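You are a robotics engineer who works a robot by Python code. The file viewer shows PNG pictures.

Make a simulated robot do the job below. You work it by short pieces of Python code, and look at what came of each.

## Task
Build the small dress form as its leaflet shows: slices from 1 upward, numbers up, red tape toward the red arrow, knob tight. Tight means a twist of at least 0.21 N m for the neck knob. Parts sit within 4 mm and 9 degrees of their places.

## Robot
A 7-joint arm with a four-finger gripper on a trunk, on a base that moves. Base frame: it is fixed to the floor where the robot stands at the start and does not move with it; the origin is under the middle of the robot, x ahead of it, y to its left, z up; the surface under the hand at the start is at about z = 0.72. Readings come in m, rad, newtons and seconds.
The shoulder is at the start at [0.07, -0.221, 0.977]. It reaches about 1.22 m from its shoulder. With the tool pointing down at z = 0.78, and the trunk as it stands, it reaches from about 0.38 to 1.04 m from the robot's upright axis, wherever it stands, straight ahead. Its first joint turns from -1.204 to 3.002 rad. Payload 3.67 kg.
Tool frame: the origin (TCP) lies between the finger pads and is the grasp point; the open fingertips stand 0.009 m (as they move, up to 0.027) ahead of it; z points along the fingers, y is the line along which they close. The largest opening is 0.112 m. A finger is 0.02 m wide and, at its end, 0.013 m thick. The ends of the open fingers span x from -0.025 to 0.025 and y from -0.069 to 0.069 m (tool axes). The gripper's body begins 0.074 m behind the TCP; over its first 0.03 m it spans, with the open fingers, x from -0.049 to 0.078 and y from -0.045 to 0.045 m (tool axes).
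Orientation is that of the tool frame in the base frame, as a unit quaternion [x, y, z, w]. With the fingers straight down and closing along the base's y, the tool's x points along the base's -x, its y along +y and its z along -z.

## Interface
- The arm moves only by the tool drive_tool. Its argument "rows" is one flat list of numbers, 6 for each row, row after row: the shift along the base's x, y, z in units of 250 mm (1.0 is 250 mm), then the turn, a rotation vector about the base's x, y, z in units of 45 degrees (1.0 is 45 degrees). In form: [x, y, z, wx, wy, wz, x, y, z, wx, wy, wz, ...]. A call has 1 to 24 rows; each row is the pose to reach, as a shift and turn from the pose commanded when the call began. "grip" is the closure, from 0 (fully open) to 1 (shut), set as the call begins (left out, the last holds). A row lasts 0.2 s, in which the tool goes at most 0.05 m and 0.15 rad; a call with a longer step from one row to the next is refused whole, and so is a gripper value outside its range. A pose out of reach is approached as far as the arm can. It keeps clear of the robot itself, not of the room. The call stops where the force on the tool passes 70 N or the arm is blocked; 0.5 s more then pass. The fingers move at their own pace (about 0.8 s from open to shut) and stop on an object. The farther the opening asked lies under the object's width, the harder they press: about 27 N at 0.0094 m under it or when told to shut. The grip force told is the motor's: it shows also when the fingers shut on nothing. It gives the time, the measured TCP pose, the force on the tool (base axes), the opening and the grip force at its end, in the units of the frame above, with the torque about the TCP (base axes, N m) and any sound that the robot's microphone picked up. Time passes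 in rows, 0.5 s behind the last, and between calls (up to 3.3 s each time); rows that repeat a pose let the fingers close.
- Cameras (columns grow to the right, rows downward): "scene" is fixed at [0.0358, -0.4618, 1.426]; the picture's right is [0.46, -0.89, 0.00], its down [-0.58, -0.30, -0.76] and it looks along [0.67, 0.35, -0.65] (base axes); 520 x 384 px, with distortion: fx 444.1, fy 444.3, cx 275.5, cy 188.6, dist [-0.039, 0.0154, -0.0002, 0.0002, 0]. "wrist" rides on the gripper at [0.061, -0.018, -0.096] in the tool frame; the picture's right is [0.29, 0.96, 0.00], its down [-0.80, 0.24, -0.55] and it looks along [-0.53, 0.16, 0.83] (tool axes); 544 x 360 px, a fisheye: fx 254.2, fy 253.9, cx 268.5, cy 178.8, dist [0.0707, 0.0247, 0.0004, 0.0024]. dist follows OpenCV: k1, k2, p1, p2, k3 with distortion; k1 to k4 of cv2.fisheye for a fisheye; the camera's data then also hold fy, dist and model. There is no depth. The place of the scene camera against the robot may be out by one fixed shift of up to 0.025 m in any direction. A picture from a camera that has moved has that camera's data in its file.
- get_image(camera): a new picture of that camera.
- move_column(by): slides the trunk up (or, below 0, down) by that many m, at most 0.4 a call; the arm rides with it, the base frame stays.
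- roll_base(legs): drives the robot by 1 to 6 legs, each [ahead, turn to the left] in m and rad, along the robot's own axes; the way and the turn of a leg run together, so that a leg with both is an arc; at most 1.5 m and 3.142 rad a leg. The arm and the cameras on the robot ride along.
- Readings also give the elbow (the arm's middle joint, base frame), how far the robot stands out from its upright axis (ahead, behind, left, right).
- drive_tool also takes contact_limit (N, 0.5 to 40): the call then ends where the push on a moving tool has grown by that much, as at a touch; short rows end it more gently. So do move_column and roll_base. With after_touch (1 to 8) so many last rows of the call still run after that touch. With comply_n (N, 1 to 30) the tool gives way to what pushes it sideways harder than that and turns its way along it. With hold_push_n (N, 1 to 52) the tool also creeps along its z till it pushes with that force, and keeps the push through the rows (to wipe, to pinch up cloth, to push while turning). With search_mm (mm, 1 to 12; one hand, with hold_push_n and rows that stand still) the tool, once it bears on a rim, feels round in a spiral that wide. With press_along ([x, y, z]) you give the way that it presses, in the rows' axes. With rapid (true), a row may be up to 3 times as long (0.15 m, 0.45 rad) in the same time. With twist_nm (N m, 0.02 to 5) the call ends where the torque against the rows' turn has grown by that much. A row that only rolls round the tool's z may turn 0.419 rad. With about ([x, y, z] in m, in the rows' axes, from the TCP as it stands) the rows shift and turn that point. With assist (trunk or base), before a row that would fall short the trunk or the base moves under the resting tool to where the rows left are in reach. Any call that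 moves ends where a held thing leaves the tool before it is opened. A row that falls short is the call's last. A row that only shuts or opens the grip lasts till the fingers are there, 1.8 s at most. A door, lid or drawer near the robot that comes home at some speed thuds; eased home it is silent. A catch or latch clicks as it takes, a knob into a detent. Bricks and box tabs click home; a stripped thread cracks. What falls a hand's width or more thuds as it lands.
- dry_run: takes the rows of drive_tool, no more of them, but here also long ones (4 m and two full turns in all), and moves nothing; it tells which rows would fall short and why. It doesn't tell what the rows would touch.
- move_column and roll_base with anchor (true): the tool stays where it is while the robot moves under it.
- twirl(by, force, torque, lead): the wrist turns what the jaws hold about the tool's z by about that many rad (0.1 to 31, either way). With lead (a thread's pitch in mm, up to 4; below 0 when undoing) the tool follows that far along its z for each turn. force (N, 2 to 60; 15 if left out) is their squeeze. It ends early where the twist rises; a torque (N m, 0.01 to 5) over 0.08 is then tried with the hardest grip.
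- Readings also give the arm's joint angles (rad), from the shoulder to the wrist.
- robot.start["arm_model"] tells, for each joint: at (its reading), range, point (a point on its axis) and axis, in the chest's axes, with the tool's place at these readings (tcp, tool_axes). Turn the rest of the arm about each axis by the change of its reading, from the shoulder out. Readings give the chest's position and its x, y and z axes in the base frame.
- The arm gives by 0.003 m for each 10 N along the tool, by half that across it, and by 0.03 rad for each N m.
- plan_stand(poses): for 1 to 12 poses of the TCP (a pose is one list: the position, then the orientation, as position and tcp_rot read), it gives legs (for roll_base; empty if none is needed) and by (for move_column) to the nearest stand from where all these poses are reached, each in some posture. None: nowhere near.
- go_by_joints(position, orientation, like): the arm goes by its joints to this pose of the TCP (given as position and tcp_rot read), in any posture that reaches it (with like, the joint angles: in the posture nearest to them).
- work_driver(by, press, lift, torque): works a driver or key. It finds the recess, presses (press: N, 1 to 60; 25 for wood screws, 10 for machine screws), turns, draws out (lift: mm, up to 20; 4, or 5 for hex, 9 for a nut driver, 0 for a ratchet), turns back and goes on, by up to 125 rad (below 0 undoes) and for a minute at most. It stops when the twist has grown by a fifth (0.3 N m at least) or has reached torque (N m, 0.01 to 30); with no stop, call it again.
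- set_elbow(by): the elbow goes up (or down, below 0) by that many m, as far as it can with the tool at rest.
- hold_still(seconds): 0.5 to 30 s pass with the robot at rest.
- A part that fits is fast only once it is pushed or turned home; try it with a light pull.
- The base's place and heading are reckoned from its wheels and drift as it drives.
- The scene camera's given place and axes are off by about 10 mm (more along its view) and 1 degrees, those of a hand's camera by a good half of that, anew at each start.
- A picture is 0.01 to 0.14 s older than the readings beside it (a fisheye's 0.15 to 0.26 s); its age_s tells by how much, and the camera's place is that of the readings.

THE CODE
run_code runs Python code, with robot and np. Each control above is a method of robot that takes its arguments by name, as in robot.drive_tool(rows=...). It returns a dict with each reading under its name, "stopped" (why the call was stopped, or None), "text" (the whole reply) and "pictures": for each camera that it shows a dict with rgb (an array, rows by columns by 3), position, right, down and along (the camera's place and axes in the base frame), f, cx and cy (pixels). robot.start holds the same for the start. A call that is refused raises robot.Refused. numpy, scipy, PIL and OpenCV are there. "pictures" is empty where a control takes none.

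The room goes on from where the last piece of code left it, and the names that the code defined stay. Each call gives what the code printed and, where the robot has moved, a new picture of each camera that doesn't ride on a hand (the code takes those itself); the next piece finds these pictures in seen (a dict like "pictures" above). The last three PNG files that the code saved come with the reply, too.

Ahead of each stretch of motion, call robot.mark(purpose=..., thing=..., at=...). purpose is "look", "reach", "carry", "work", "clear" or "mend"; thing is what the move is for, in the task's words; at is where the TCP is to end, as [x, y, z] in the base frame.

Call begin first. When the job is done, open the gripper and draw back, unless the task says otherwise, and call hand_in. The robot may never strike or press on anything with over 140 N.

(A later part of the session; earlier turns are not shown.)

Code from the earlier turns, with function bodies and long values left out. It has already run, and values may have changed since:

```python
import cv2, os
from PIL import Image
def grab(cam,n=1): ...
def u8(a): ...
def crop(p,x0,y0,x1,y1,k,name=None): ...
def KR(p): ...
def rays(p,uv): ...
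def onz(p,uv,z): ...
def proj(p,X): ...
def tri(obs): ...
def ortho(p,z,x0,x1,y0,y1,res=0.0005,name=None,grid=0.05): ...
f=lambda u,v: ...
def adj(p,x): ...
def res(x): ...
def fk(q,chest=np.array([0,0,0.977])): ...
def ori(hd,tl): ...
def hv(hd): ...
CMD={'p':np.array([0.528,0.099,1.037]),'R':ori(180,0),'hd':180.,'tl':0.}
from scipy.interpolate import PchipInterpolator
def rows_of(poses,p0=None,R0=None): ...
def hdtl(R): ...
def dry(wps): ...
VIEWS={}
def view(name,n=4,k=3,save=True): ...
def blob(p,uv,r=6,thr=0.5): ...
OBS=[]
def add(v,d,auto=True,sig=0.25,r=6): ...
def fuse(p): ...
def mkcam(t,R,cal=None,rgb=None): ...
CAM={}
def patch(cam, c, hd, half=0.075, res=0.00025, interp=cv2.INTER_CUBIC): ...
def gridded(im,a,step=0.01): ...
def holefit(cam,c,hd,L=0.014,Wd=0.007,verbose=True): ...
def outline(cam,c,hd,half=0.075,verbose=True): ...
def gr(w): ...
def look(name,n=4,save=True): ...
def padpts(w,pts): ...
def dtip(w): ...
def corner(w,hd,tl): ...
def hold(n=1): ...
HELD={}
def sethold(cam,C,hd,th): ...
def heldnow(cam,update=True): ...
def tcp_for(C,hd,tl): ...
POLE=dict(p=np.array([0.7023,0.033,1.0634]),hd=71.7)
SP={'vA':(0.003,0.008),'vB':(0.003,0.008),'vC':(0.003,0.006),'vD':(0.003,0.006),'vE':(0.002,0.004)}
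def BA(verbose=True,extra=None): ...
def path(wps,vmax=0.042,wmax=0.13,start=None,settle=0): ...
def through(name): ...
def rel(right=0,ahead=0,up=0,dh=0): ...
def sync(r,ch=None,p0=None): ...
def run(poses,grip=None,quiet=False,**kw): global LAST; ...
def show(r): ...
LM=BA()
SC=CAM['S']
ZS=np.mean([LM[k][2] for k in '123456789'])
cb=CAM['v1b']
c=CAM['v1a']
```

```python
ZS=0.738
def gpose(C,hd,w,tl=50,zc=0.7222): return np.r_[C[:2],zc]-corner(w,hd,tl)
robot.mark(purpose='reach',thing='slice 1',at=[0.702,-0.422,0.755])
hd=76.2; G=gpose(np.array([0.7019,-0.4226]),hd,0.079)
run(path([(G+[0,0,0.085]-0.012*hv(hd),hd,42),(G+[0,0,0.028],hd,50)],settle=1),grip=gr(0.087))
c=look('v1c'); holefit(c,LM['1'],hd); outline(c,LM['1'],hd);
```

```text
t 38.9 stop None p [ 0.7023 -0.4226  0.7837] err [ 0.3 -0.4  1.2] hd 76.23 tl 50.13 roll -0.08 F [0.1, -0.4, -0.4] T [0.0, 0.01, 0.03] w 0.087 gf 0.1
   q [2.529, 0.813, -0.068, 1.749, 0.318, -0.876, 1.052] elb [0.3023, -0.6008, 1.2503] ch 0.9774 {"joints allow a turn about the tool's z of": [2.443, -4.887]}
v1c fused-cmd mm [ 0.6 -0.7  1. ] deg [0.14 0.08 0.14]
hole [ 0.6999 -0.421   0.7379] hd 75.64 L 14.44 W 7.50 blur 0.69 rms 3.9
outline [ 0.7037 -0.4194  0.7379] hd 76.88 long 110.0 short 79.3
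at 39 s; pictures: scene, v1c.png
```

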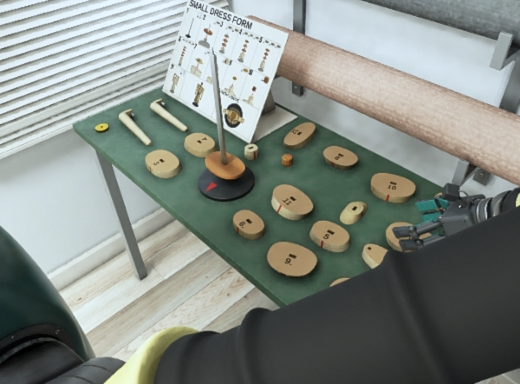

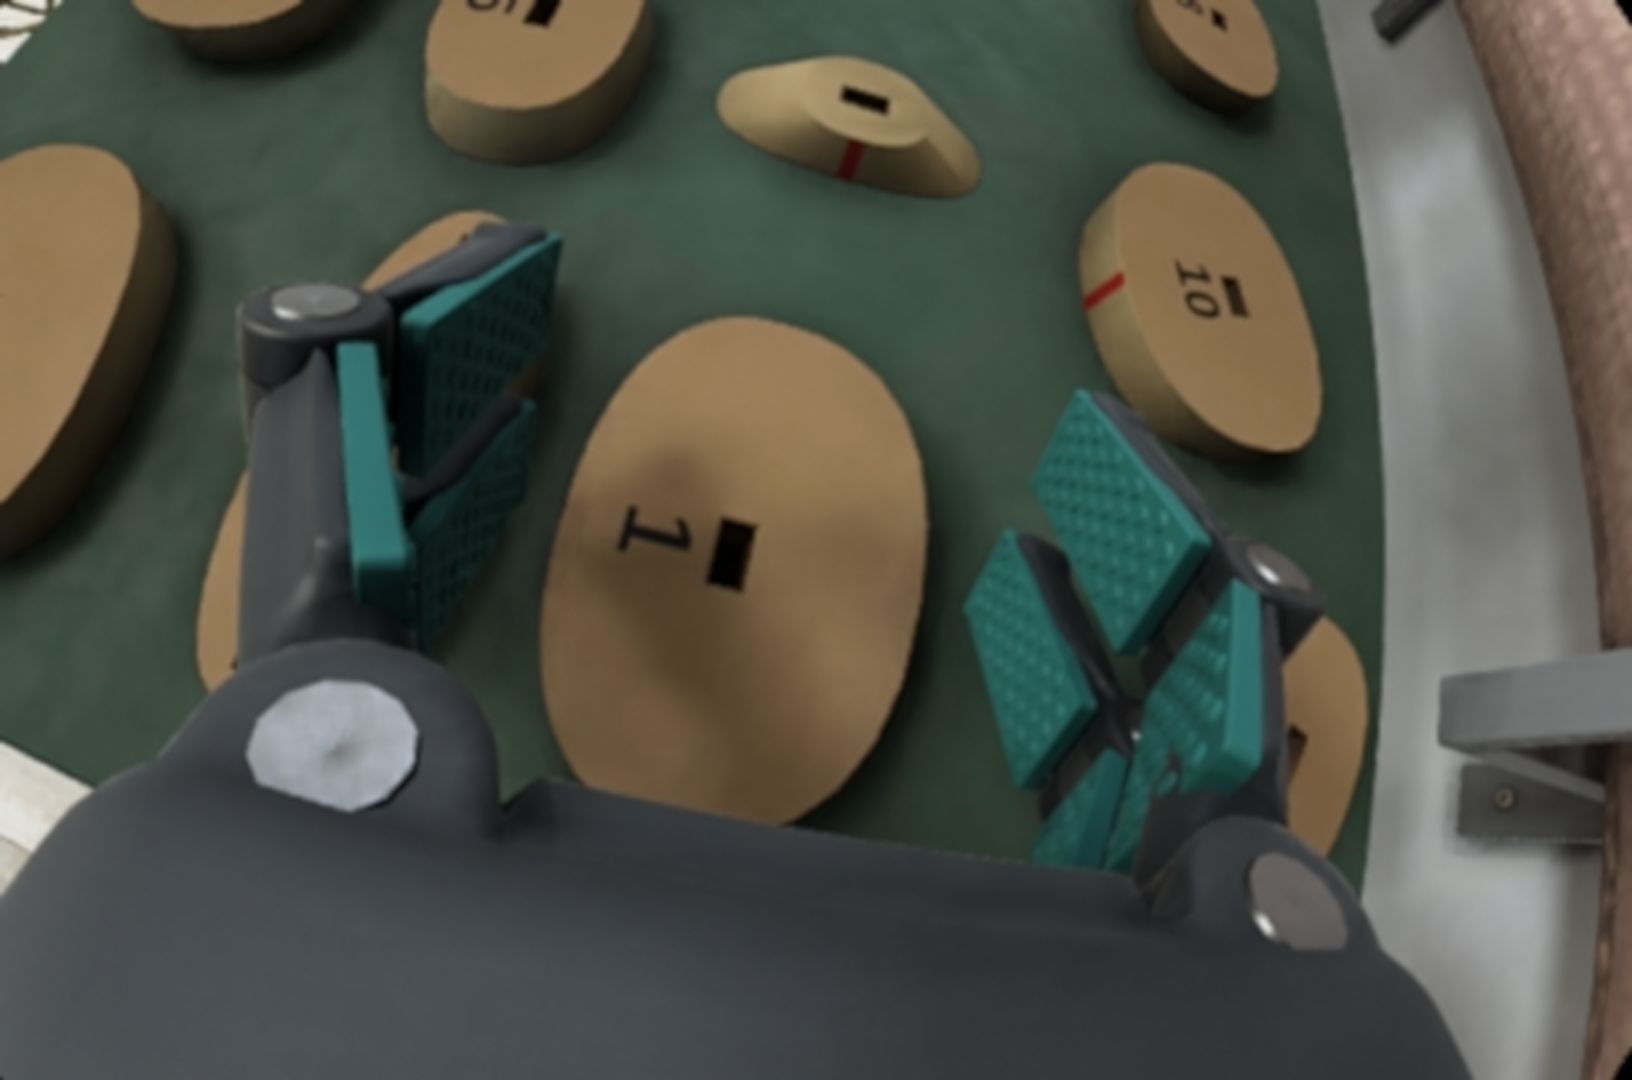

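```python
def grasp(G,hd,w,name,C,tl=50,z=None,th=0.018,sq=0.012,**kw):
    r=run(path([(G,hd,tl)],vmax=0.012),quiet=True,**kw)
    if r['stopped'] or np.linalg.norm(r['force'])>3: show(r); print('CHECK'); return None
    run(hold(1),grip=gr(w-sq))
    c=look(name); C2,h2=holefit(c,np.r_[C[:2],z or ZS],hd); sethold(c,C2,h2,th); return c
c=grasp(G+[0.0006,0.0011,0],hd,0.079,'v1d',np.array([0.6999,-0.421]))
outline(c,LM['1'],hd);
```

```text
t 41.3 stop None p [ 0.7031 -0.4209  0.7544] err [ 0.5  0.2 -0.1] hd 76.45 tl 50.26 roll -0.17 F [0.8, -0.1, 2.3] T [0.02, -0.01, 0.02] w 0.0769 gf 24.3
   q [2.475, 0.827, -0.044, 1.742, 0.323, -0.853, 1.023] elb [0.3132, -0.6076, 1.2282] ch 0.9775 {'mean force': [0.31, 0.06, 0.72], "joints allow a turn about the tool's z of": [2.618, -4.712]}
v1d fused-cmd mm [ 0.3 -0.2  0.7] deg [0.18 0.11 0.2 ]
hole [ 0.6993 -0.4209  0.738 ] hd 75.74 L 14.46 W 7.45 blur 0.63 rms 6.1
held {'H': array([-0.0135, -0.0035,  0.0107]), 'ax': array([0.6408, 0.0115, 0.7676]), 'n': array([ 0.7677, -0.0025, -0.6408]), 'th': 0.018}
outline [ 0.7038 -0.4176  0.7379] hd 77.52 long 106.1 short 76.4
at 41 s; pictures: scene, v1d.png
```

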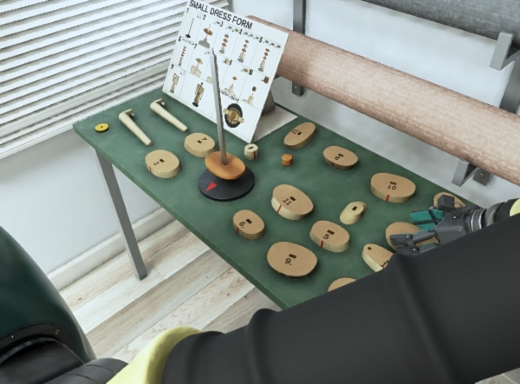

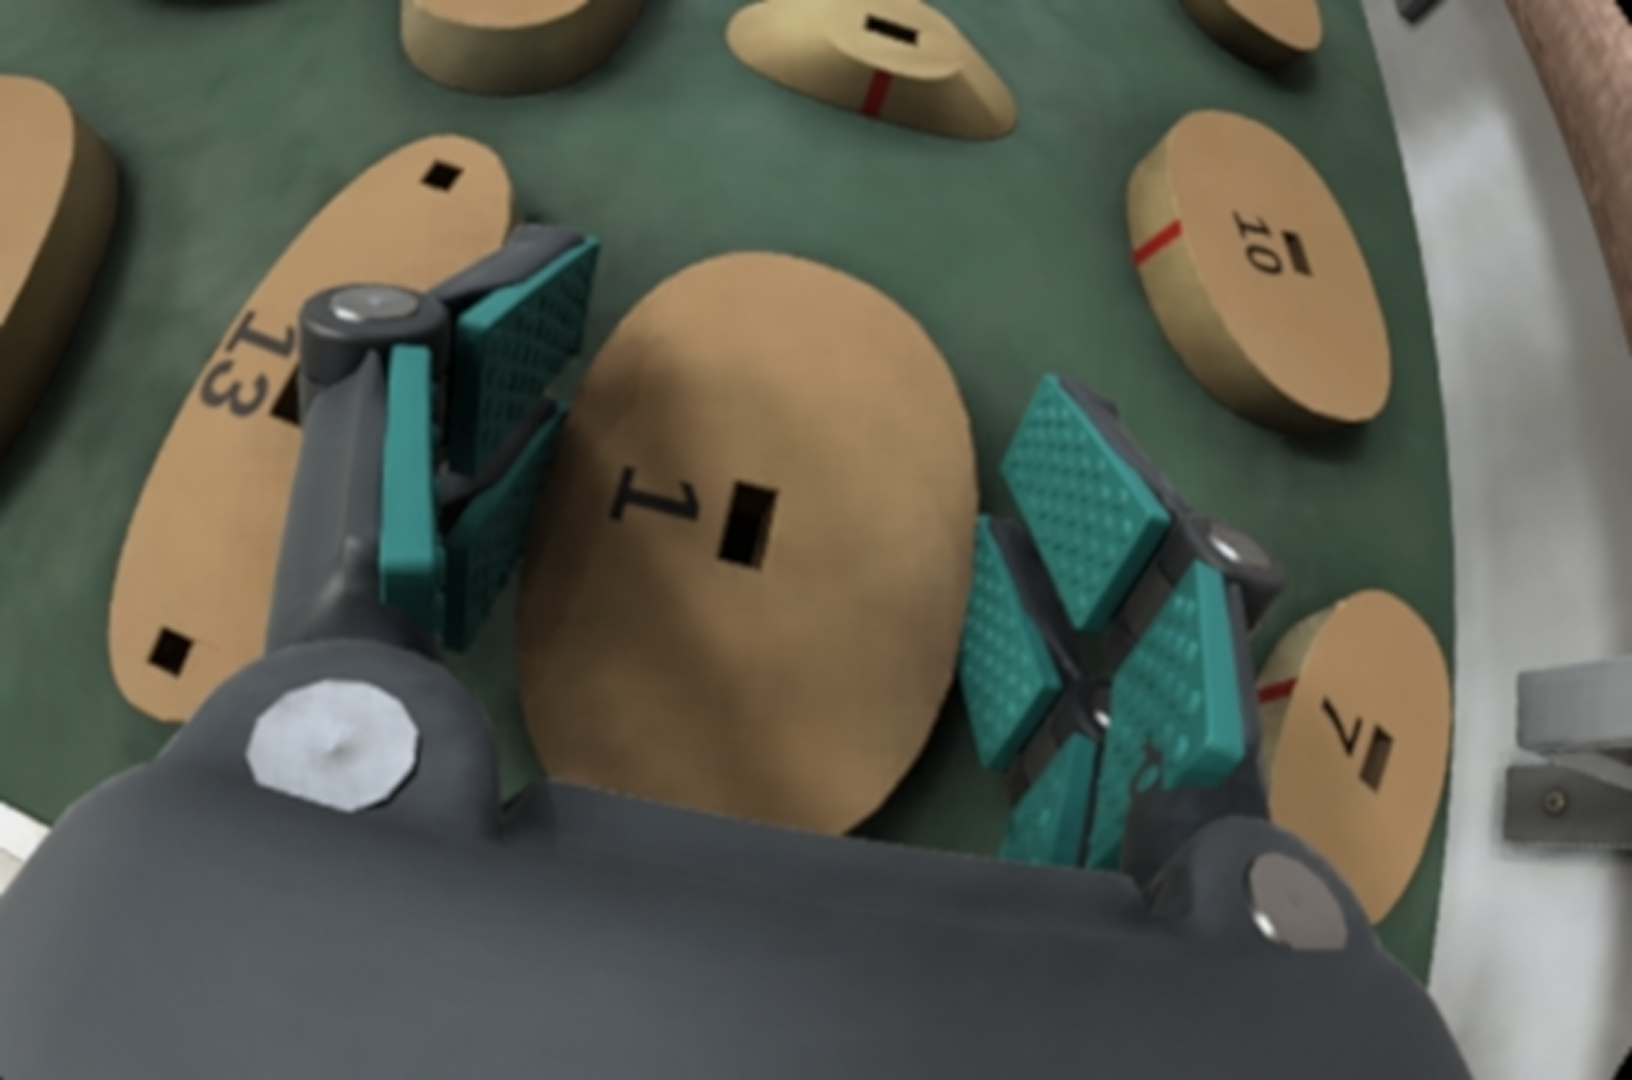

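```python
P0=np.array([0.7022,0.0349,1.0623])
OBS.append(('vJ','stud',proj(CAM['vJ'],P0+0.00005*hv(-18))[0],0.4)); OBS.append(('vK','stud',proj(CAM['vK'],P0+0.0003*hv(-18)+0.00035*hv(72))[0],0.5))
OBS.append(('vI','stud',proj(CAM['vI'],np.array([0.7031,0.0346,1.0623])-0.0012*hv(-18))[0],1.0))
add('v1c',{'1':(732,555),'10':(1235,297),'sh':(865,100)},r=18,sig=0.4)
LM=BA(False); print(LM['stud'],LM['1'])
c=CAM['v1d']=mkcam(*fuse(VIEWS['v1d']),rgb=VIEWS['v1d']['rgb']); C2,h2=holefit(c,np.r_[0.6993,-0.4209,ZS],76.2); sethold(c,C2,76.2,0.018)
POLE['p']=LM['stud'].copy(); POLE['hd']=72.0
ERR={'R':np.array([0.0008,-0.0004,0.0])}
def carry(name,side='R',via=None,tl=50,gap=0.004,lift=0.04):
    hd=POLE['hd']+(180 if side=='L' else 0); hd+=360*round(((via[-1][1] if via else CMD['hd'])-hd)/360)
    T=tcp_for(POLE['p']+[0,0,HELD['th']+gap],hd,tl)-ERR[side]
    w=[(CMD['p']+[0,0,lift],CMD['hd'],CMD['tl'],0.03)]+(via or [])+[(T+[0,0,0.010]-0.085*hv(hd),hd,tl),(T+[0,0,0.008]-0.012*hv(hd),hd,tl,0.035),(T,hd,tl,0.012)]
    w=[x if len(x)==4 else tuple(x)+(0.042,) for x in w]
    r=run(path2(w,settle=1)); return through(name)
def path2(w,**k):
    return path([tuple(x) for x in w],**k)
def path(wps,vmax=0.042,wmax=0.13,start=None,settle=0):
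    s0=start or (CMD['p'],CMD['hd'],CMD['tl'])
    A=np.array([np.r_[w[0],w[1],w[2]] for w in [s0]+list(wps)],float)
    vm=np.array([w[3] if len(w)>3 else vmax for w in wps])
    d=np.diff(A,axis=0); L=np.maximum(np.linalg.norm(d[:,:3],axis=1)/vmax,np.radians(np.hypot(d[:,3],d[:,4]))/wmax)+1e-6
    u=np.r_[0,np.cumsum(L)]; F=PchipInterpolator(u,A,axis=0); uu=np.linspace(0,u[-1],1500); B=F(uu); d=np.diff(B,axis=0)
    seg=np.clip(np.searchsorted(u,(uu[1:]+uu[:-1])/2)-1,0,len(vm)-1)
    s=np.r_[0,np.cumsum(np.maximum(np.linalg.norm(d[:,:3],axis=1)/vm[seg],np.radians(np.hypot(d[:,3],d[:,4]))/wmax)+1e-9)]
    if s[-1]<0.25: w=np.ones(1)
    elif s[-1]<1.0: w=np.array([0.7,0.3])
    else: w=np.r_[0.5,np.ones(max(int(np.ceil(s[-1]-1.3)),0)),0.6,0.2]
    c=np.cumsum(w)/w.sum()*s[-1]
    out=[(b[:3],b[3],b[4]) for b in F(np.interp(c,s,uu))]
    return out+[out[-1]]*settle
def through(name):
    c=look(name,save=False); R=c['Rtool']; C=c['t']+R@HELD['H']; d=(POLE['p']-C)*1e3
    print('hole top',C,'stud rel: right %.2f ahead %.2f up %.2f'%(d@hv(CMD['hd']-90),d@hv(CMD['hd']),d[2]))
    ims=[gridded(*patch(c,P,CMD['hd'],0.0125,0.00005)[:2],0.0025) for P in (C,POLE['p'])]
    ims=[u8(255*(i/255.)**0.7) for i in ims]
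    Image.fromarray(np.hstack(ims+[u8(cv2.resize(c['rgb'][60:300,140:380],(501,501),interpolation=cv2.INTER_CUBIC))])).save('thr.png'); return c
robot.mark(purpose='carry',thing='slice 1',at=[0.705,0.033,0.813])
c=carry('v1e')
```

```text
cost 59.52592849545576 163
cam [-0.0029  0.0045 -0.0023  0.0013 -0.0016 -0.0059  0.0002 -0.0023 -0.0044] sd [0.0005 0.0003 0.0007 0.002  0.0023 0.0014 0.0018 0.0058 0.0058]
scene [-0.0126  0.0047 -0.0002  0.0045  0.0128 -0.0088] pad [-0.0002  0.0003  0.0007 -0.0011]
[0.7022 0.0341 1.0638] [ 0.6991 -0.4214  0.7382]
hole [ 0.6993 -0.4209  0.738 ] hd 75.77 L 14.48 W 7.46 blur 0.63 rms 6.1
held {'H': array([-0.0135, -0.0035,  0.0107]), 'ax': array([0.6408, 0.0035, 0.7677]), 'n': array([ 0.7677, -0.0025, -0.6408]), 'th': 0.018}
t 45.4 stop None p [0.7054 0.0348 1.1024] err [ 0.5  0.9 -0.6] hd 72.13 tl 50.02 roll -0.17 F [-0.3, 0.2, 0.2] T [-0.01, 0.01, -0.04] w 0.0769 gf 24.2
   q [2.831, 0.195, 0.36, 1.881, 0.754, -0.668, 1.588] elb [0.262, -0.3104, 1.4548] ch 0.9775 {"joints allow a turn about the tool's z of": [1.745, -6.109]}
v1e fused-cmd mm [0.3 0.5 0.9] deg [0.07 0.06 0.04]
hole top [0.7017 0.035  1.0867] stud rel: right 0.75 ahead -0.70 up -22.88
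at 45 s; pictures: scene, thr.png
```

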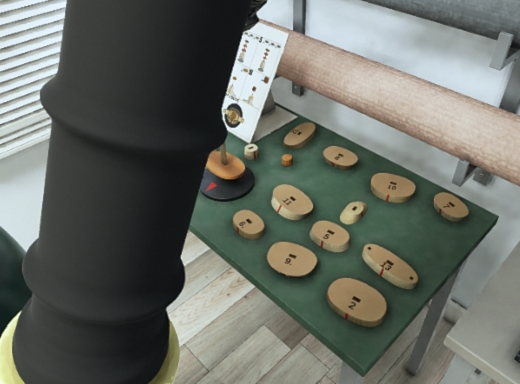

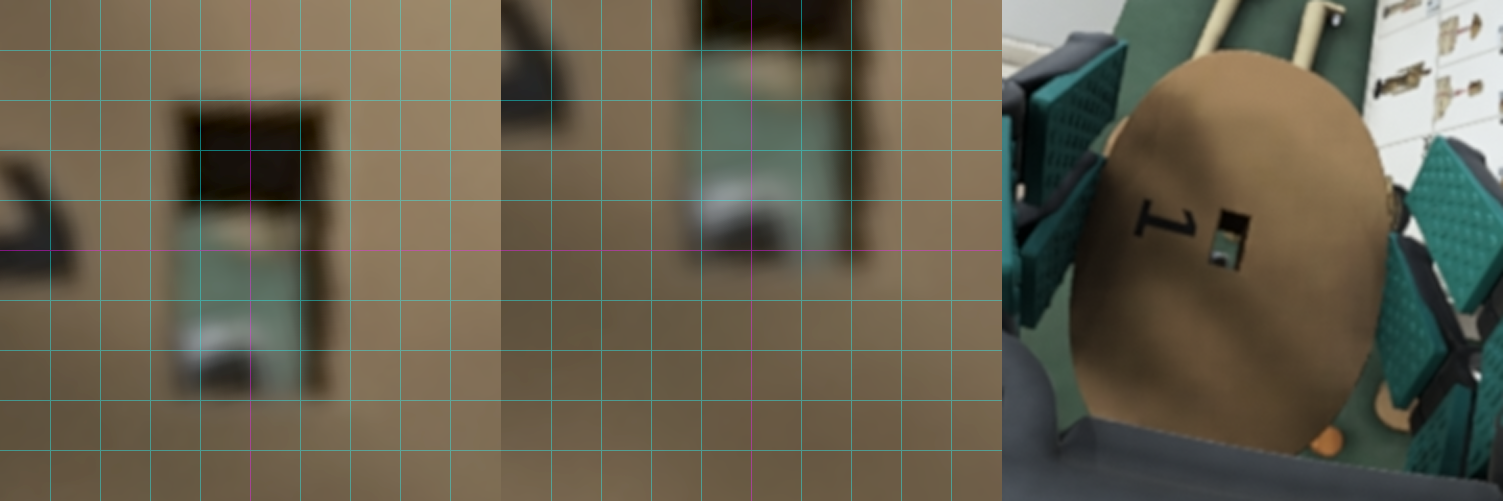

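```python
def enter(c,right=0,ahead=0,dh=0,depth=0.026,lim=3.5):
    C=c['t']+c['Rtool']@HELD['H']; dz=(C[2]-HELD['th'])-(POLE['p'][2]-depth)
    HELD['dz']=C[2]-CMD['p'][2]
    r=run(path([rel(right,ahead,-2,dh),rel(right,ahead,-dz*1e3,dh)],vmax=0.006),contact_limit=lim)
    return not r['stopped']
def slide(ztop,ff=(-0.0005,0.0012),name=None,vmax=0.02):
    z=ztop-(ori(CMD['hd'],CMD['tl'])@HELD['H'])[2]+0.0002; k=(CMD['p'][2]-z)/0.25
    T=np.r_[CMD['p'][:2]+k*np.array(ff),z]
    r=run(path([(T+[0,0,0.01],CMD['hd'],CMD['tl'],vmax),(T,CMD['hd'],CMD['tl'],0.006)],vmax=vmax,settle=1),comply_n=2)
    c=look(name); C=c['t']+c['Rtool']@HELD['H']; print('top at',C,'wanted',ztop)
    CMD['p']=c['t']-np.array([0.0005,-0.0004,0.0003]); return c
if enter(c,0.25,-0.8): c=slide(0.778+0.018,name='v1f')
```

```text
t 47.1 stop stopped in row 5: the force on the tool changed by as much as was asked; the commanded pose now lies on the row's line, as far along as the tool got p [0.7044 0.0343 1.0861] err [-0.5  1.3 -0. ] hd 72.13 tl 50.02 roll -0.17 F [-0.1, 0.5, 0.1] T [-0.03, -0.01, -0.01] w 0.0769 gf 24.7
   q [2.812, 0.206, 0.367, 1.902, 0.759, -0.639, 1.56] elb [0.2666, -0.3123, 1.448] ch 0.9774 {"joints allow a turn about the tool's z of": [1.745, -6.109]}
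at 47 s; pictures: scene
```

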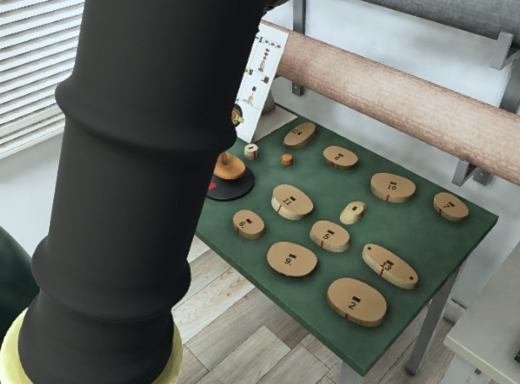

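```python
c=through('v1f')
```

```text
v1f fused-cmd mm [-0.3  0.9  0.4] deg [0.02 0.09 0.07]
hole top [0.7011 0.0345 1.0693] stud rel: right 1.18 ahead -0.07 up -5.46
at 47 s; pictures: thr.png
```

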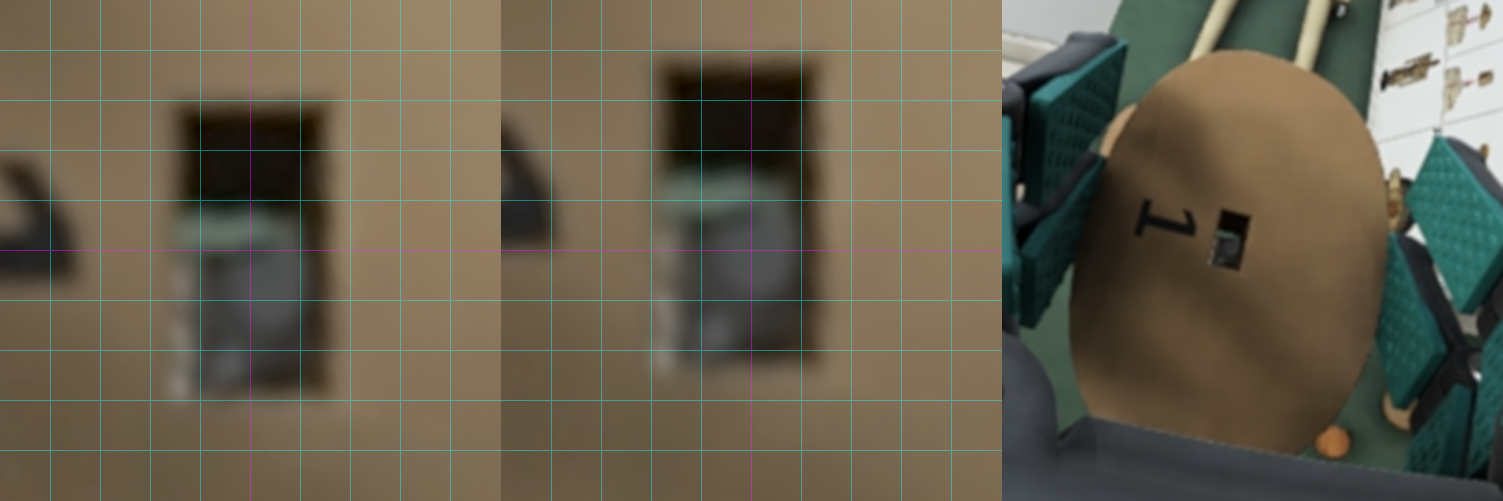

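```python
def enter(c,right=0,ahead=0,dh=0,depth=0.026,lim=4,up=0):
    C=c['t']+c['Rtool']@HELD['H']; dz=(C[2]-HELD['th'])-(POLE['p'][2]-depth)
    P=[rel(right,ahead,up,dh)]+path([rel(right,ahead,-dz*1e3,dh)],vmax=0.005,start=rel(right,ahead,up,dh))
    r=run(P,contact_limit=lim)
    return not r['stopped']
def slide(ztop,ff=(-0.0005,0.0012),name=None,vmax=0.02):
    z=ztop-(ori(CMD['hd'],CMD['tl'])@HELD['H'])[2]+0.0002; k=(CMD['p'][2]-z)/0.25
    T=np.r_[CMD['p'][:2]+k*np.array(ff),z]
    r=run(path([(T+[0,0,0.01],CMD['hd'],CMD['tl'],vmax),(T,CMD['hd'],CMD['tl'],0.006)],vmax=vmax,settle=1),comply_n=2)
    c=look(name); C=c['t']+c['Rtool']@HELD['H']; print('top at',C,'wanted',ztop); return c
if enter(c,1.2,-0.1,up=0.3): c=slide(0.778+0.018,name='v1g')
else: c=through('v1g')
```

```text
t 48.5 stop None p [0.7037 0.0335 1.0745] err [-2.3  0.9  1.9] hd 72.01 tl 50.13 roll -0.15 F [-1.2, 0.9, -0.2] T [0.02, 0.06, 0.01] w 0.0769 gf 23.8
   q [2.793, 0.215, 0.37, 1.913, 0.764, -0.618, 1.541] elb [0.2778, -0.3197, 1.444] ch 0.9775 {"joints allow a turn about the tool's z of": [1.745, -6.109]}
t 52.1 stop None p [0.7055 0.0336 0.8137] err [-0.  -0.2  0.3] hd 71.97 tl 50.07 roll -0.07 F [-0.1, -0.4, 0.0] T [-0.01, -0.01, -0.03] w 0.0769 gf 24.2
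   q [2.302, 0.436, 0.576, 2.028, 0.801, -0.164, 1.115] elb [0.4474, -0.4224, 1.2783] ch 0.9775 {"joints allow a turn about the tool's z of": [2.269, -6.109]}
v1g fused-cmd mm [ 0.3 -0.3  0.2] deg [ 0.01  0.04 -0.  ]
top at [0.7023 0.0342 0.7964] wanted 0.796
at 52 s; pictures: scene, v1g.png
```

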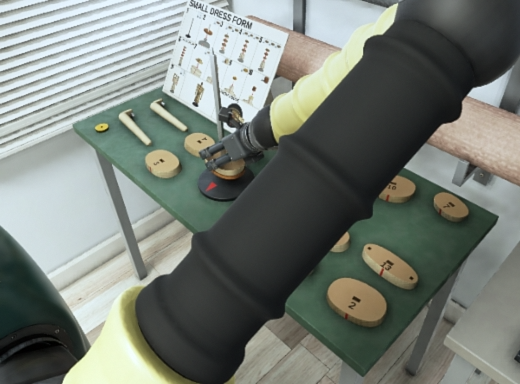

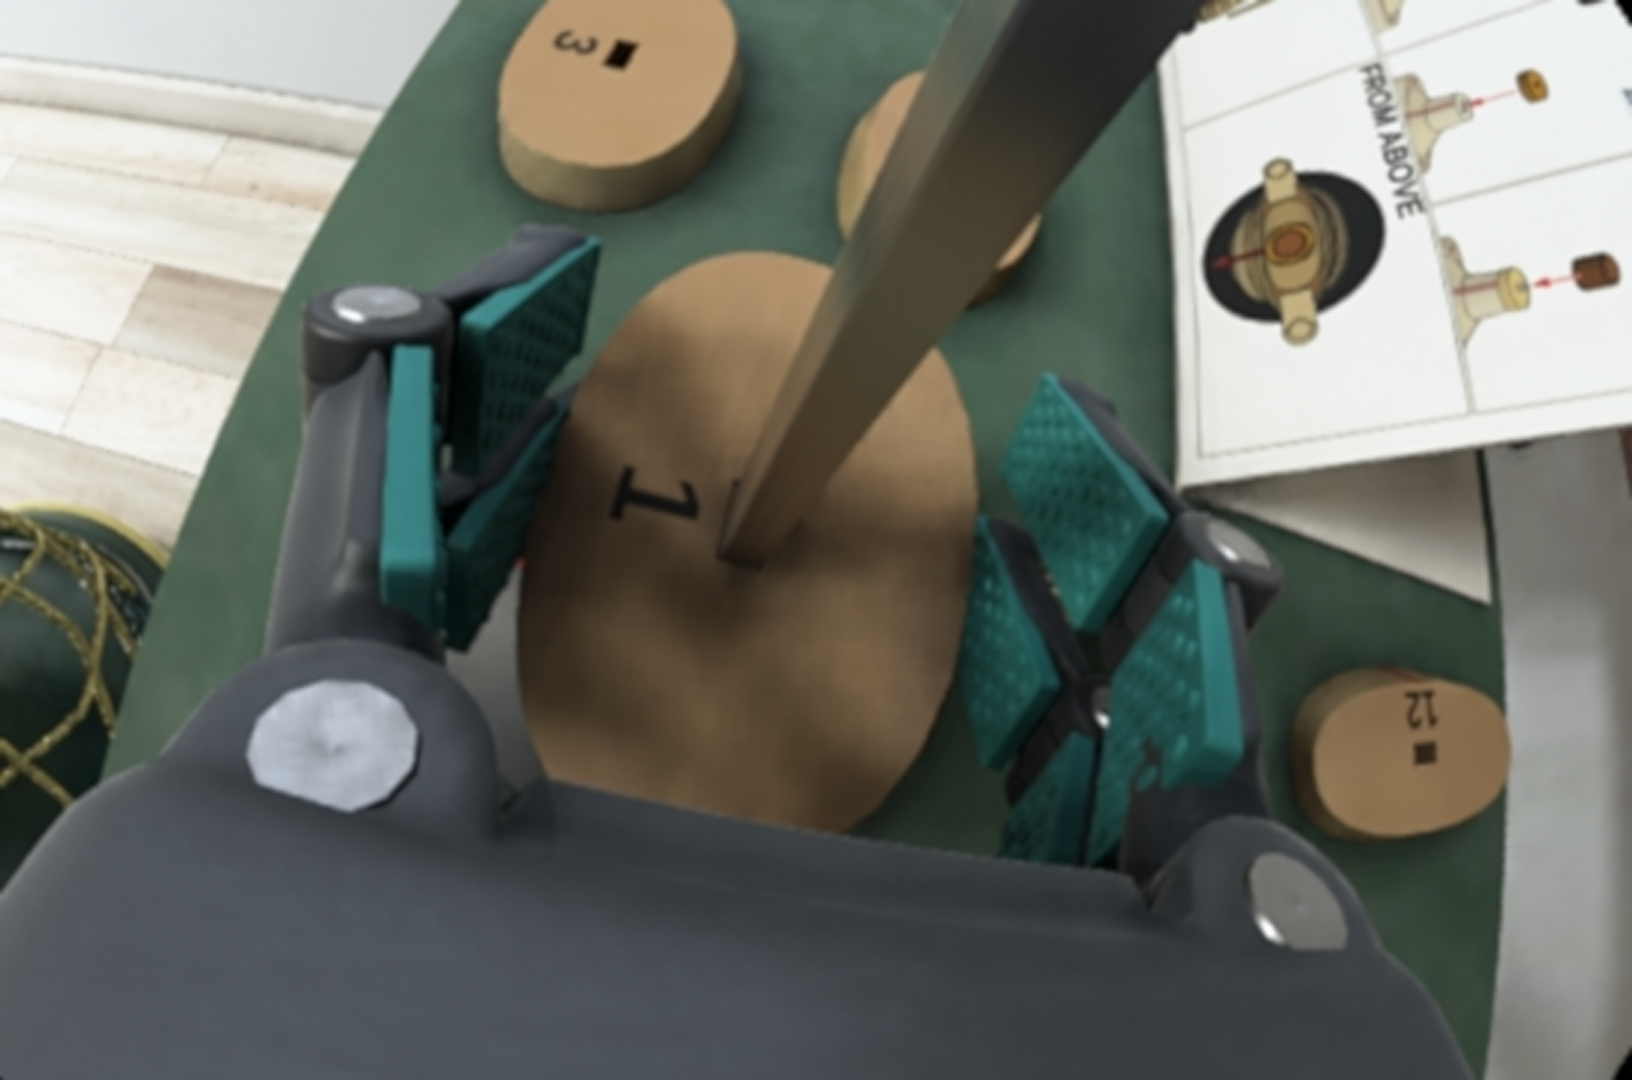

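```python
def release(thing,w):
    robot.mark(purpose='clear',thing=thing,at=[float(v) for v in rel(0,-60,35)[0]])
    run(hold(1),grip=gr(w),quiet=True)
def approach(n,C,hd,w,via,name,wo=None,tl=50,h=0.028):
    G=gpose(C,hd,w,tl); robot.mark(purpose='reach',thing=n,at=[float(v) for v in G])
    run(path(via+[(G+[0,0,h+0.03]-0.006*hv(hd),hd,tl),(G+[0,0,h],hd,tl,0.03)],settle=1),grip=None if wo is None else gr(wo))
    c=look(name); H=holefit(c,np.r_[C[:2],ZS],hd); O=outline(c,np.r_[C[:2],ZS],hd)
    print('outline centre right of hole by %.1f mm'%((O[0]-H[0])@hv(hd-90)*1e3))
    Image.fromarray(gridded(*patch(c,H[0],H[1],0.08,0.0002)[:2])).save('plan.png')
    return c,H,O
def togo(c,H,O,w=None,tl=50,off=None,hd=None,zc=0.7222,back=0):
    hd=H[1]+0.5 if hd is None else hd; off=(O[0]-H[0])@hv(hd-90) if off is None else off
    e=c['t']-CMD['p']; G=gpose(H[0]+off*hv(hd-90)-back*hv(hd),hd,w or O[3],tl,zc)-e*[1,1,0.5]; return G,hd
release('slice 1',0.096)
c,H,O=approach('slice 2',np.array([0.5092,-0.3665,ZS])+0.002*hv(-8),82,0.08,[rel(0,-65,35)],'v2a')
```

```text
t 56.0 stop None p [ 0.5125 -0.3663  0.7831] err [ 1.2 -0.1  0.8] hd 82.16 tl 50.00 roll -0.08 F [0.5, 0.4, 0.4] T [-0.03, 0.0, 0.03] w 0.0961 gf 0.0
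   q [2.855, 0.806, -0.382, 2.19, 0.298, -0.744, 0.869] elb [0.1989, -0.6072, 1.3044] ch 0.977 {"joints allow a turn about the tool's z of": [2.967, -4.189]}
v2a fused-cmd mm [ 0.8  0.1 -0.3] deg [-0.04  0.06  0.1 ]
hole [ 0.5096 -0.3674  0.738 ] hd 81.19 L 14.32 W 7.43 blur 0.71 rms 5.3
outline [ 0.5128 -0.3653  0.738 ] hd 82.63 long 104.8 short 77.8
outline centre right of hole by 2.9 mm
at 56 s; pictures: scene, v2a.png, plan.png
```

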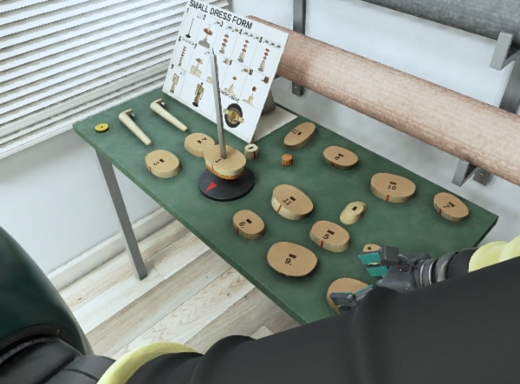

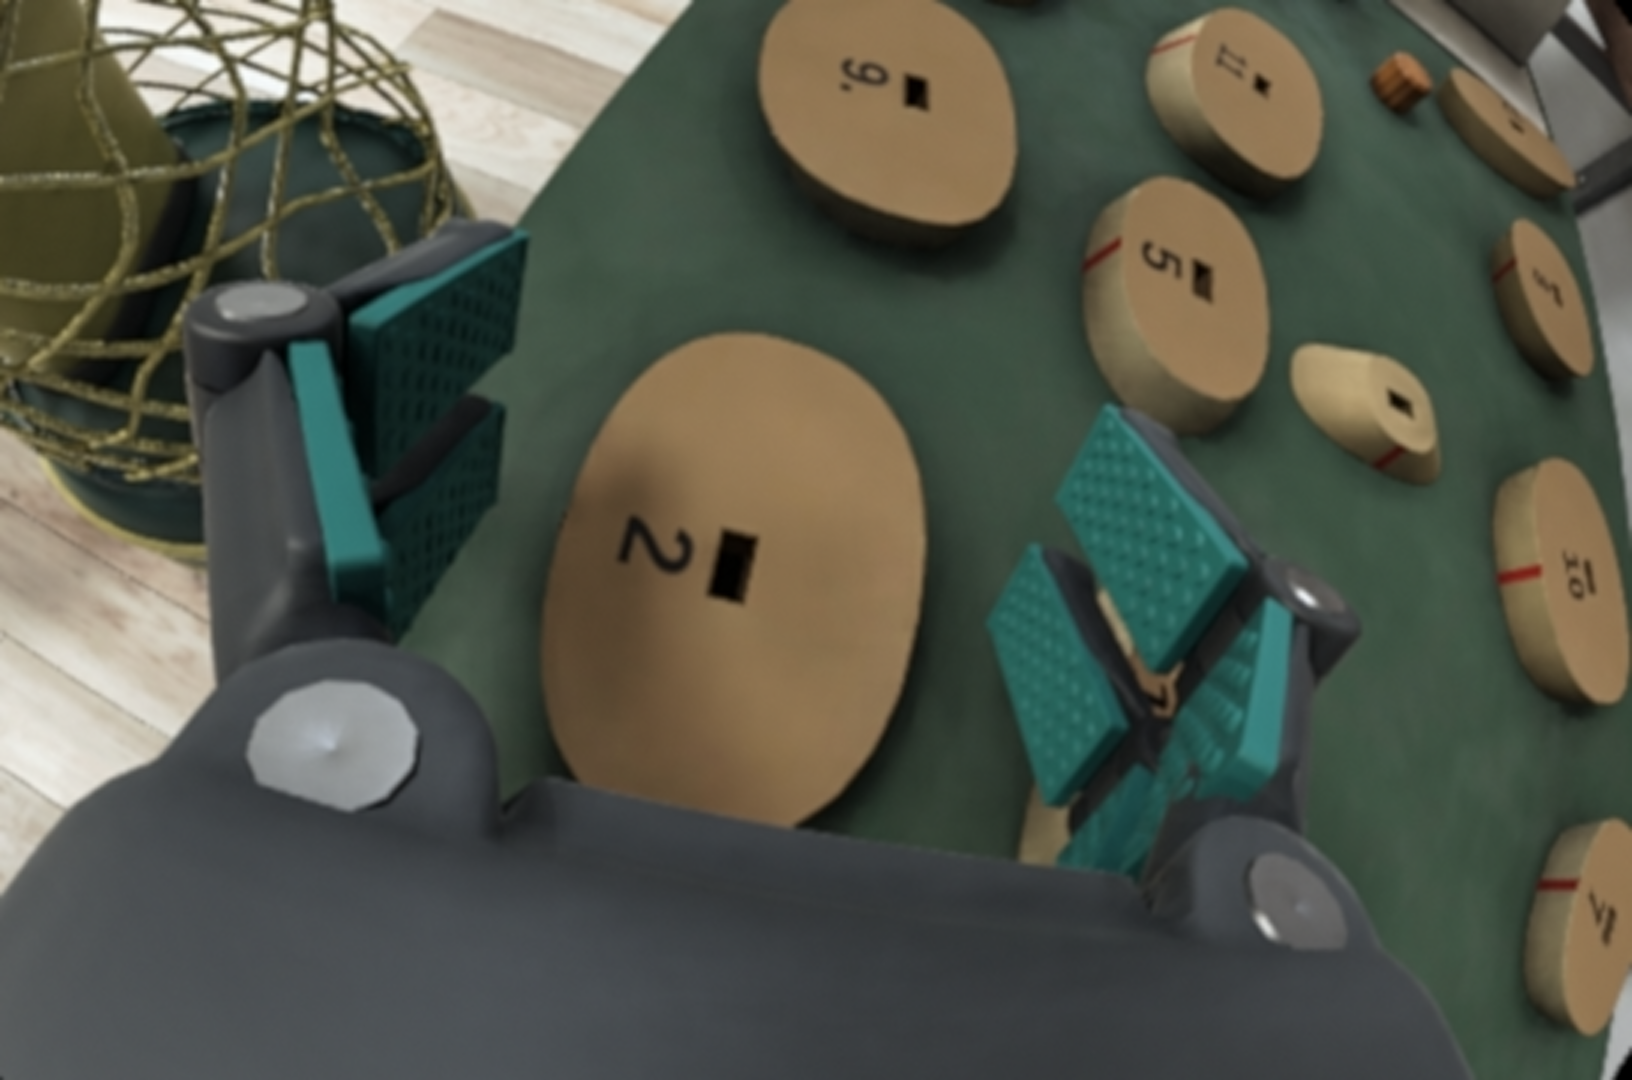

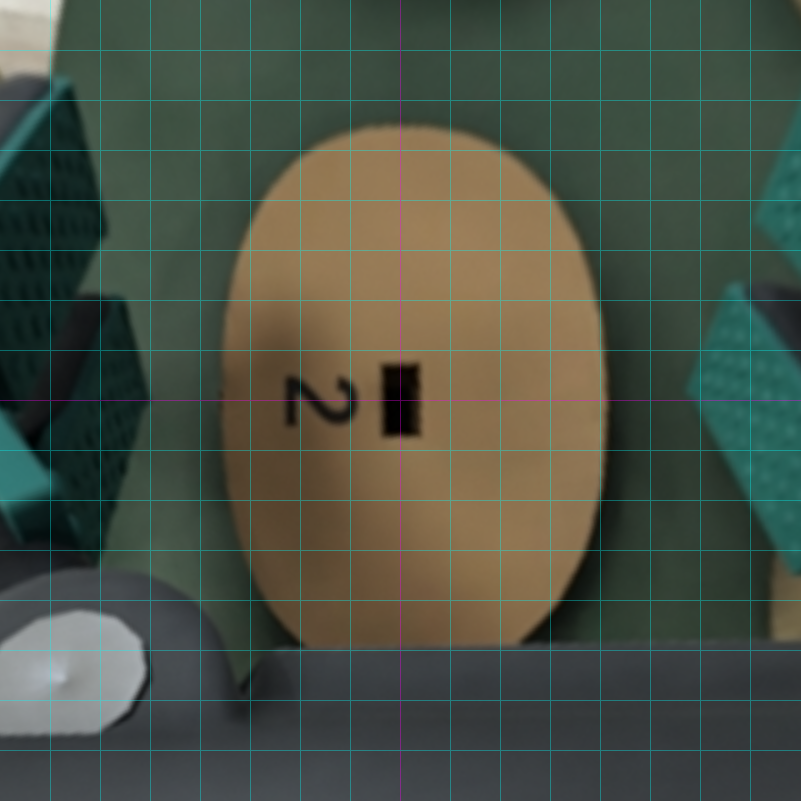

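```python
def overstud(c,name,depth=0.0100):
    C=c['t']+c['Rtool']@HELD['H']; d=(POLE['p']-C)*1e3; rt=d@hv(CMD['hd']-90)*0.8; ah=d@hv(CMD['hd'])*0.8
    dz=(C[2]-HELD['th'])-(POLE['p'][2]-depth)
    P=[rel(rt,ah,-1)]+path([rel(rt,ah,-dz*1e3)],vmax=0.005,start=rel(rt,ah,-1),settle=1)
    run(P,contact_limit=3.5); return through(name)
G,hd=togo(c,H,O,0.078,off=0.0033)
c=grasp(G,hd,0.078,'v2b',H[0])
ERR['R']=np.array([0.0003,0.0003,0.0005])
robot.mark(purpose='carry',thing='slice 2',at=[0.705,0.033,0.831])
c=carry('v2c'); os.rename('thr.png','thr0.png'); c=overstud(c,'v2d')
```

```text
t 57.8 stop None p [ 0.5121 -0.3677  0.7548] err [0.1 0.1 0. ] hd 81.62 tl 50.22 roll -0.08 F [0.5, 0.0, 0.5] T [0.04, 0.03, 0.0] w 0.0776 gf 27.5
   q [2.808, 0.841, -0.368, 2.18, 0.295, -0.71, 0.843] elb [0.2111, -0.6188, 1.2835] ch 0.977 {'mean force': [0.1, -0.18, 0.25], "joints allow a turn about the tool's z of": [2.967, -4.189]}
v2b fused-cmd mm [0.2 0.2 0.9] deg [ 0.17  0.03 -0.06]
hole [ 0.5091 -0.3663  0.738 ] hd 81.63 L 14.54 W 7.45 blur 0.61 rms 5.7
held {'H': array([-0.0131, -0.0034,  0.0119]), 'ax': array([0.6406, 0.0001, 0.7679]), 'n': array([ 0.7679, -0.001 , -0.6406]), 'th': 0.018, 'dz': np.float64(-0.016312351458465102)}
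t 62.1 stop None p [0.7044 0.0327 1.1025] err [-0.5  0.6 -0.5] hd 72.30 tl 50.16 roll -0.01 F [-0.2, 0.3, -0.6] T [-0.03, 0.0, 0.02] w 0.0776 gf 27.0
   q [2.906, -0.134, 0.073, 1.887, 1.194, -0.977, 1.297] elb [0.2266, -0.1472, 1.4713] ch 0.9772 {"joints allow a turn about the tool's z of": [1.047, -5.934]}
v2c fused-cmd mm [-0.4 -1.   0.5] deg [ 0.16 -0.07  0.14]
hole top [0.7015 0.0329 1.0859] stud rel: right 0.31 ahead 1.39 up -22.02
t 63.6 stop None p [0.7056 0.0333 1.0893] err [0.1 0.3 0.3] hd 72.30 tl 50.16 roll -0.01 F [0.5, -0.2, -0.5] T [-0.02, -0.05, 0.03] w 0.0776 gf 26.6
   q [2.889, -0.131, 0.082, 1.897, 1.204, -0.958, 1.272] elb [0.233, -0.1508, 1.4648] ch 0.9772 {"joints allow a turn about the tool's z of": [1.222, -5.934]}
v2d fused-cmd mm [ 0.3 -0.1  0.2] deg [ 0.15 -0.06  0.22]
hole top [0.7028 0.0348 1.0715] stud rel: right -0.34 ahead -0.80 up -7.70
at 64 s; pictures: scene, v2b.png, thr0.png, thr.png
```

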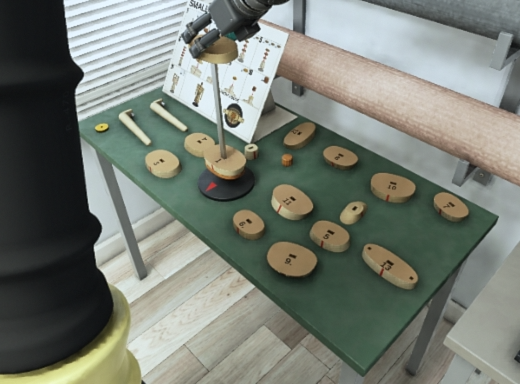

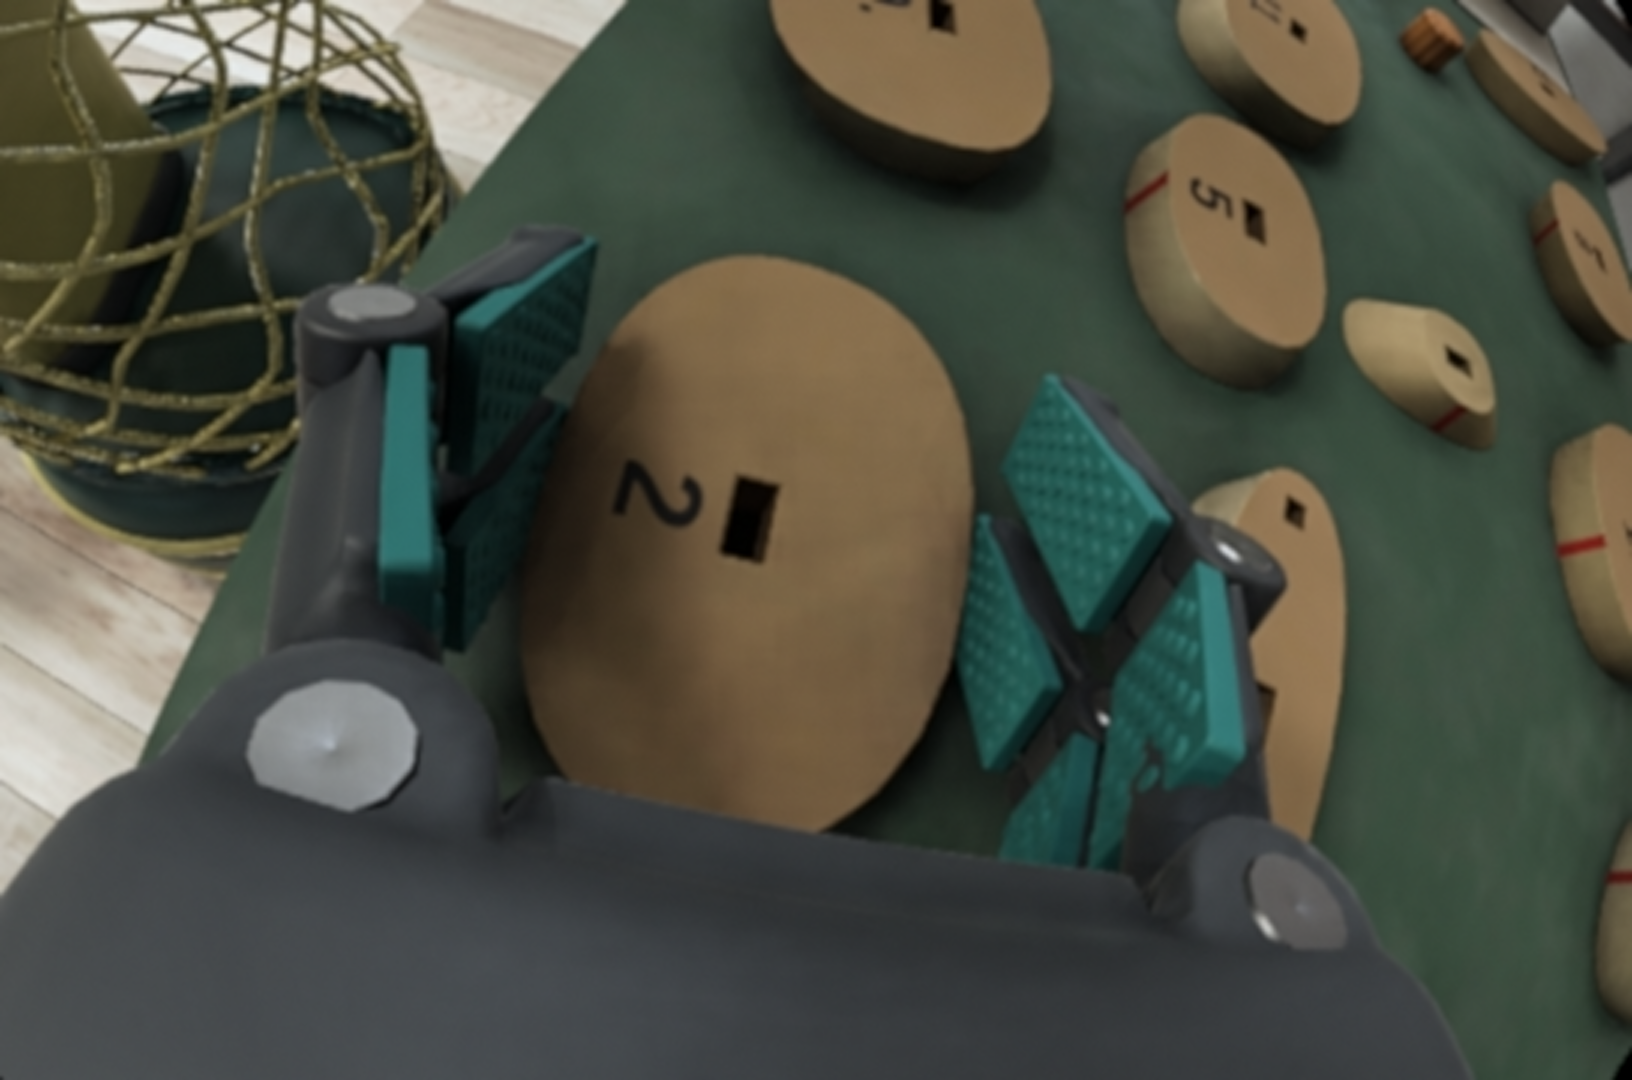

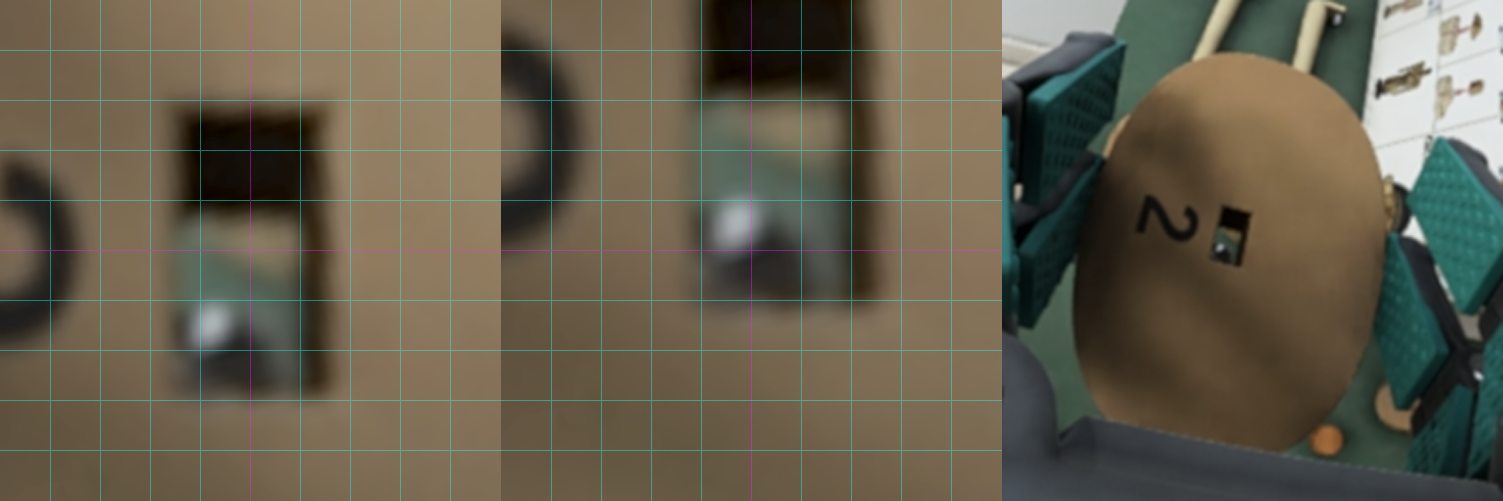

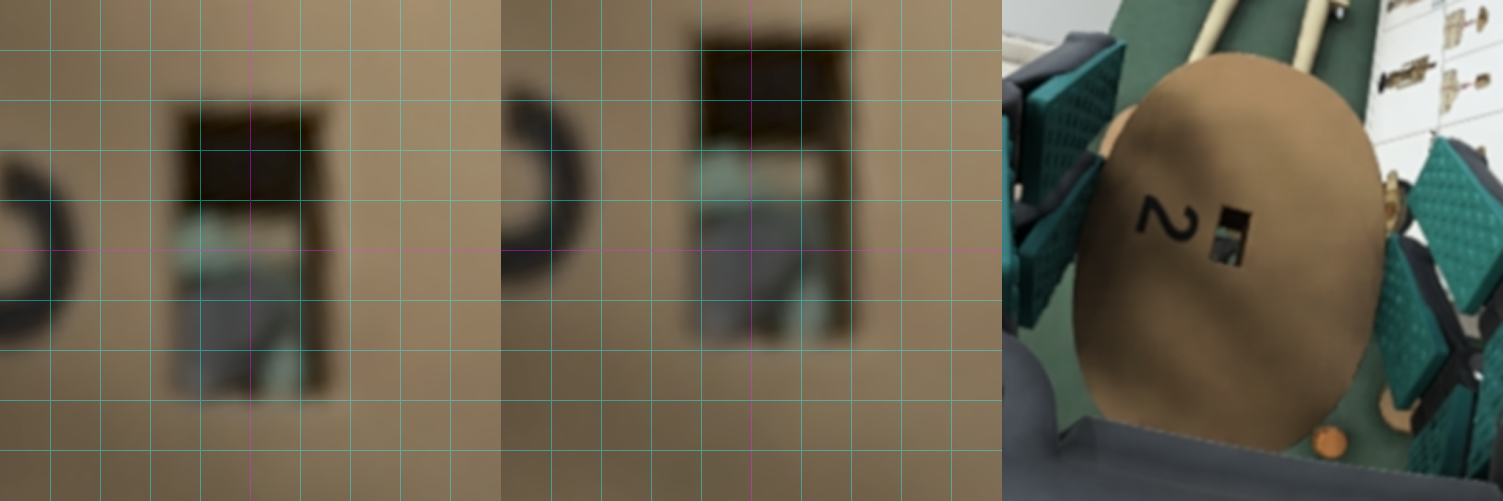

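```python
if enter(c,-0.45,-0.9): c=slide(0.778+2*0.018,name='v2e')
else: c=through('v2e')
```

```text
t 65.2 stop None p [0.7058 0.0316 1.073 ] err [ 1.  -0.7 -0.3] hd 72.30 tl 50.16 roll -0.01 F [-2.0, -0.2, 0.3] T [-0.02, 0.03, -0.01] w 0.0776 gf 27.4
   q [2.873, -0.122, 0.089, 1.915, 1.218, -0.934, 1.239] elb [0.2447, -0.1555, 1.4655] ch 0.9772 {"joints allow a turn about the tool's z of": [1.396, -5.934]}
t 68.6 stop None p [0.7041 0.0325 0.8316] err [-0.2 -1.  -0.3] hd 72.30 tl 50.16 roll -0.01 F [-0.4, 0.2, 0.0] T [0.06, 0.02, -0.01] w 0.0776 gf 26.7
   q [2.51, 0.021, 0.208, 2.032, 1.504, -0.632, 0.668] elb [0.4098, -0.2231, 1.3735] ch 0.9772 {"joints allow a turn about the tool's z of": [2.269, -5.934]}
v2e fused-cmd mm [ 0.6 -0.9 -0.1] deg [ 0.16 -0.06  0.18]
top at [0.702  0.0344 0.8141] wanted 0.8140000000000001
at 69 s; pictures: scene, v2e.png
```

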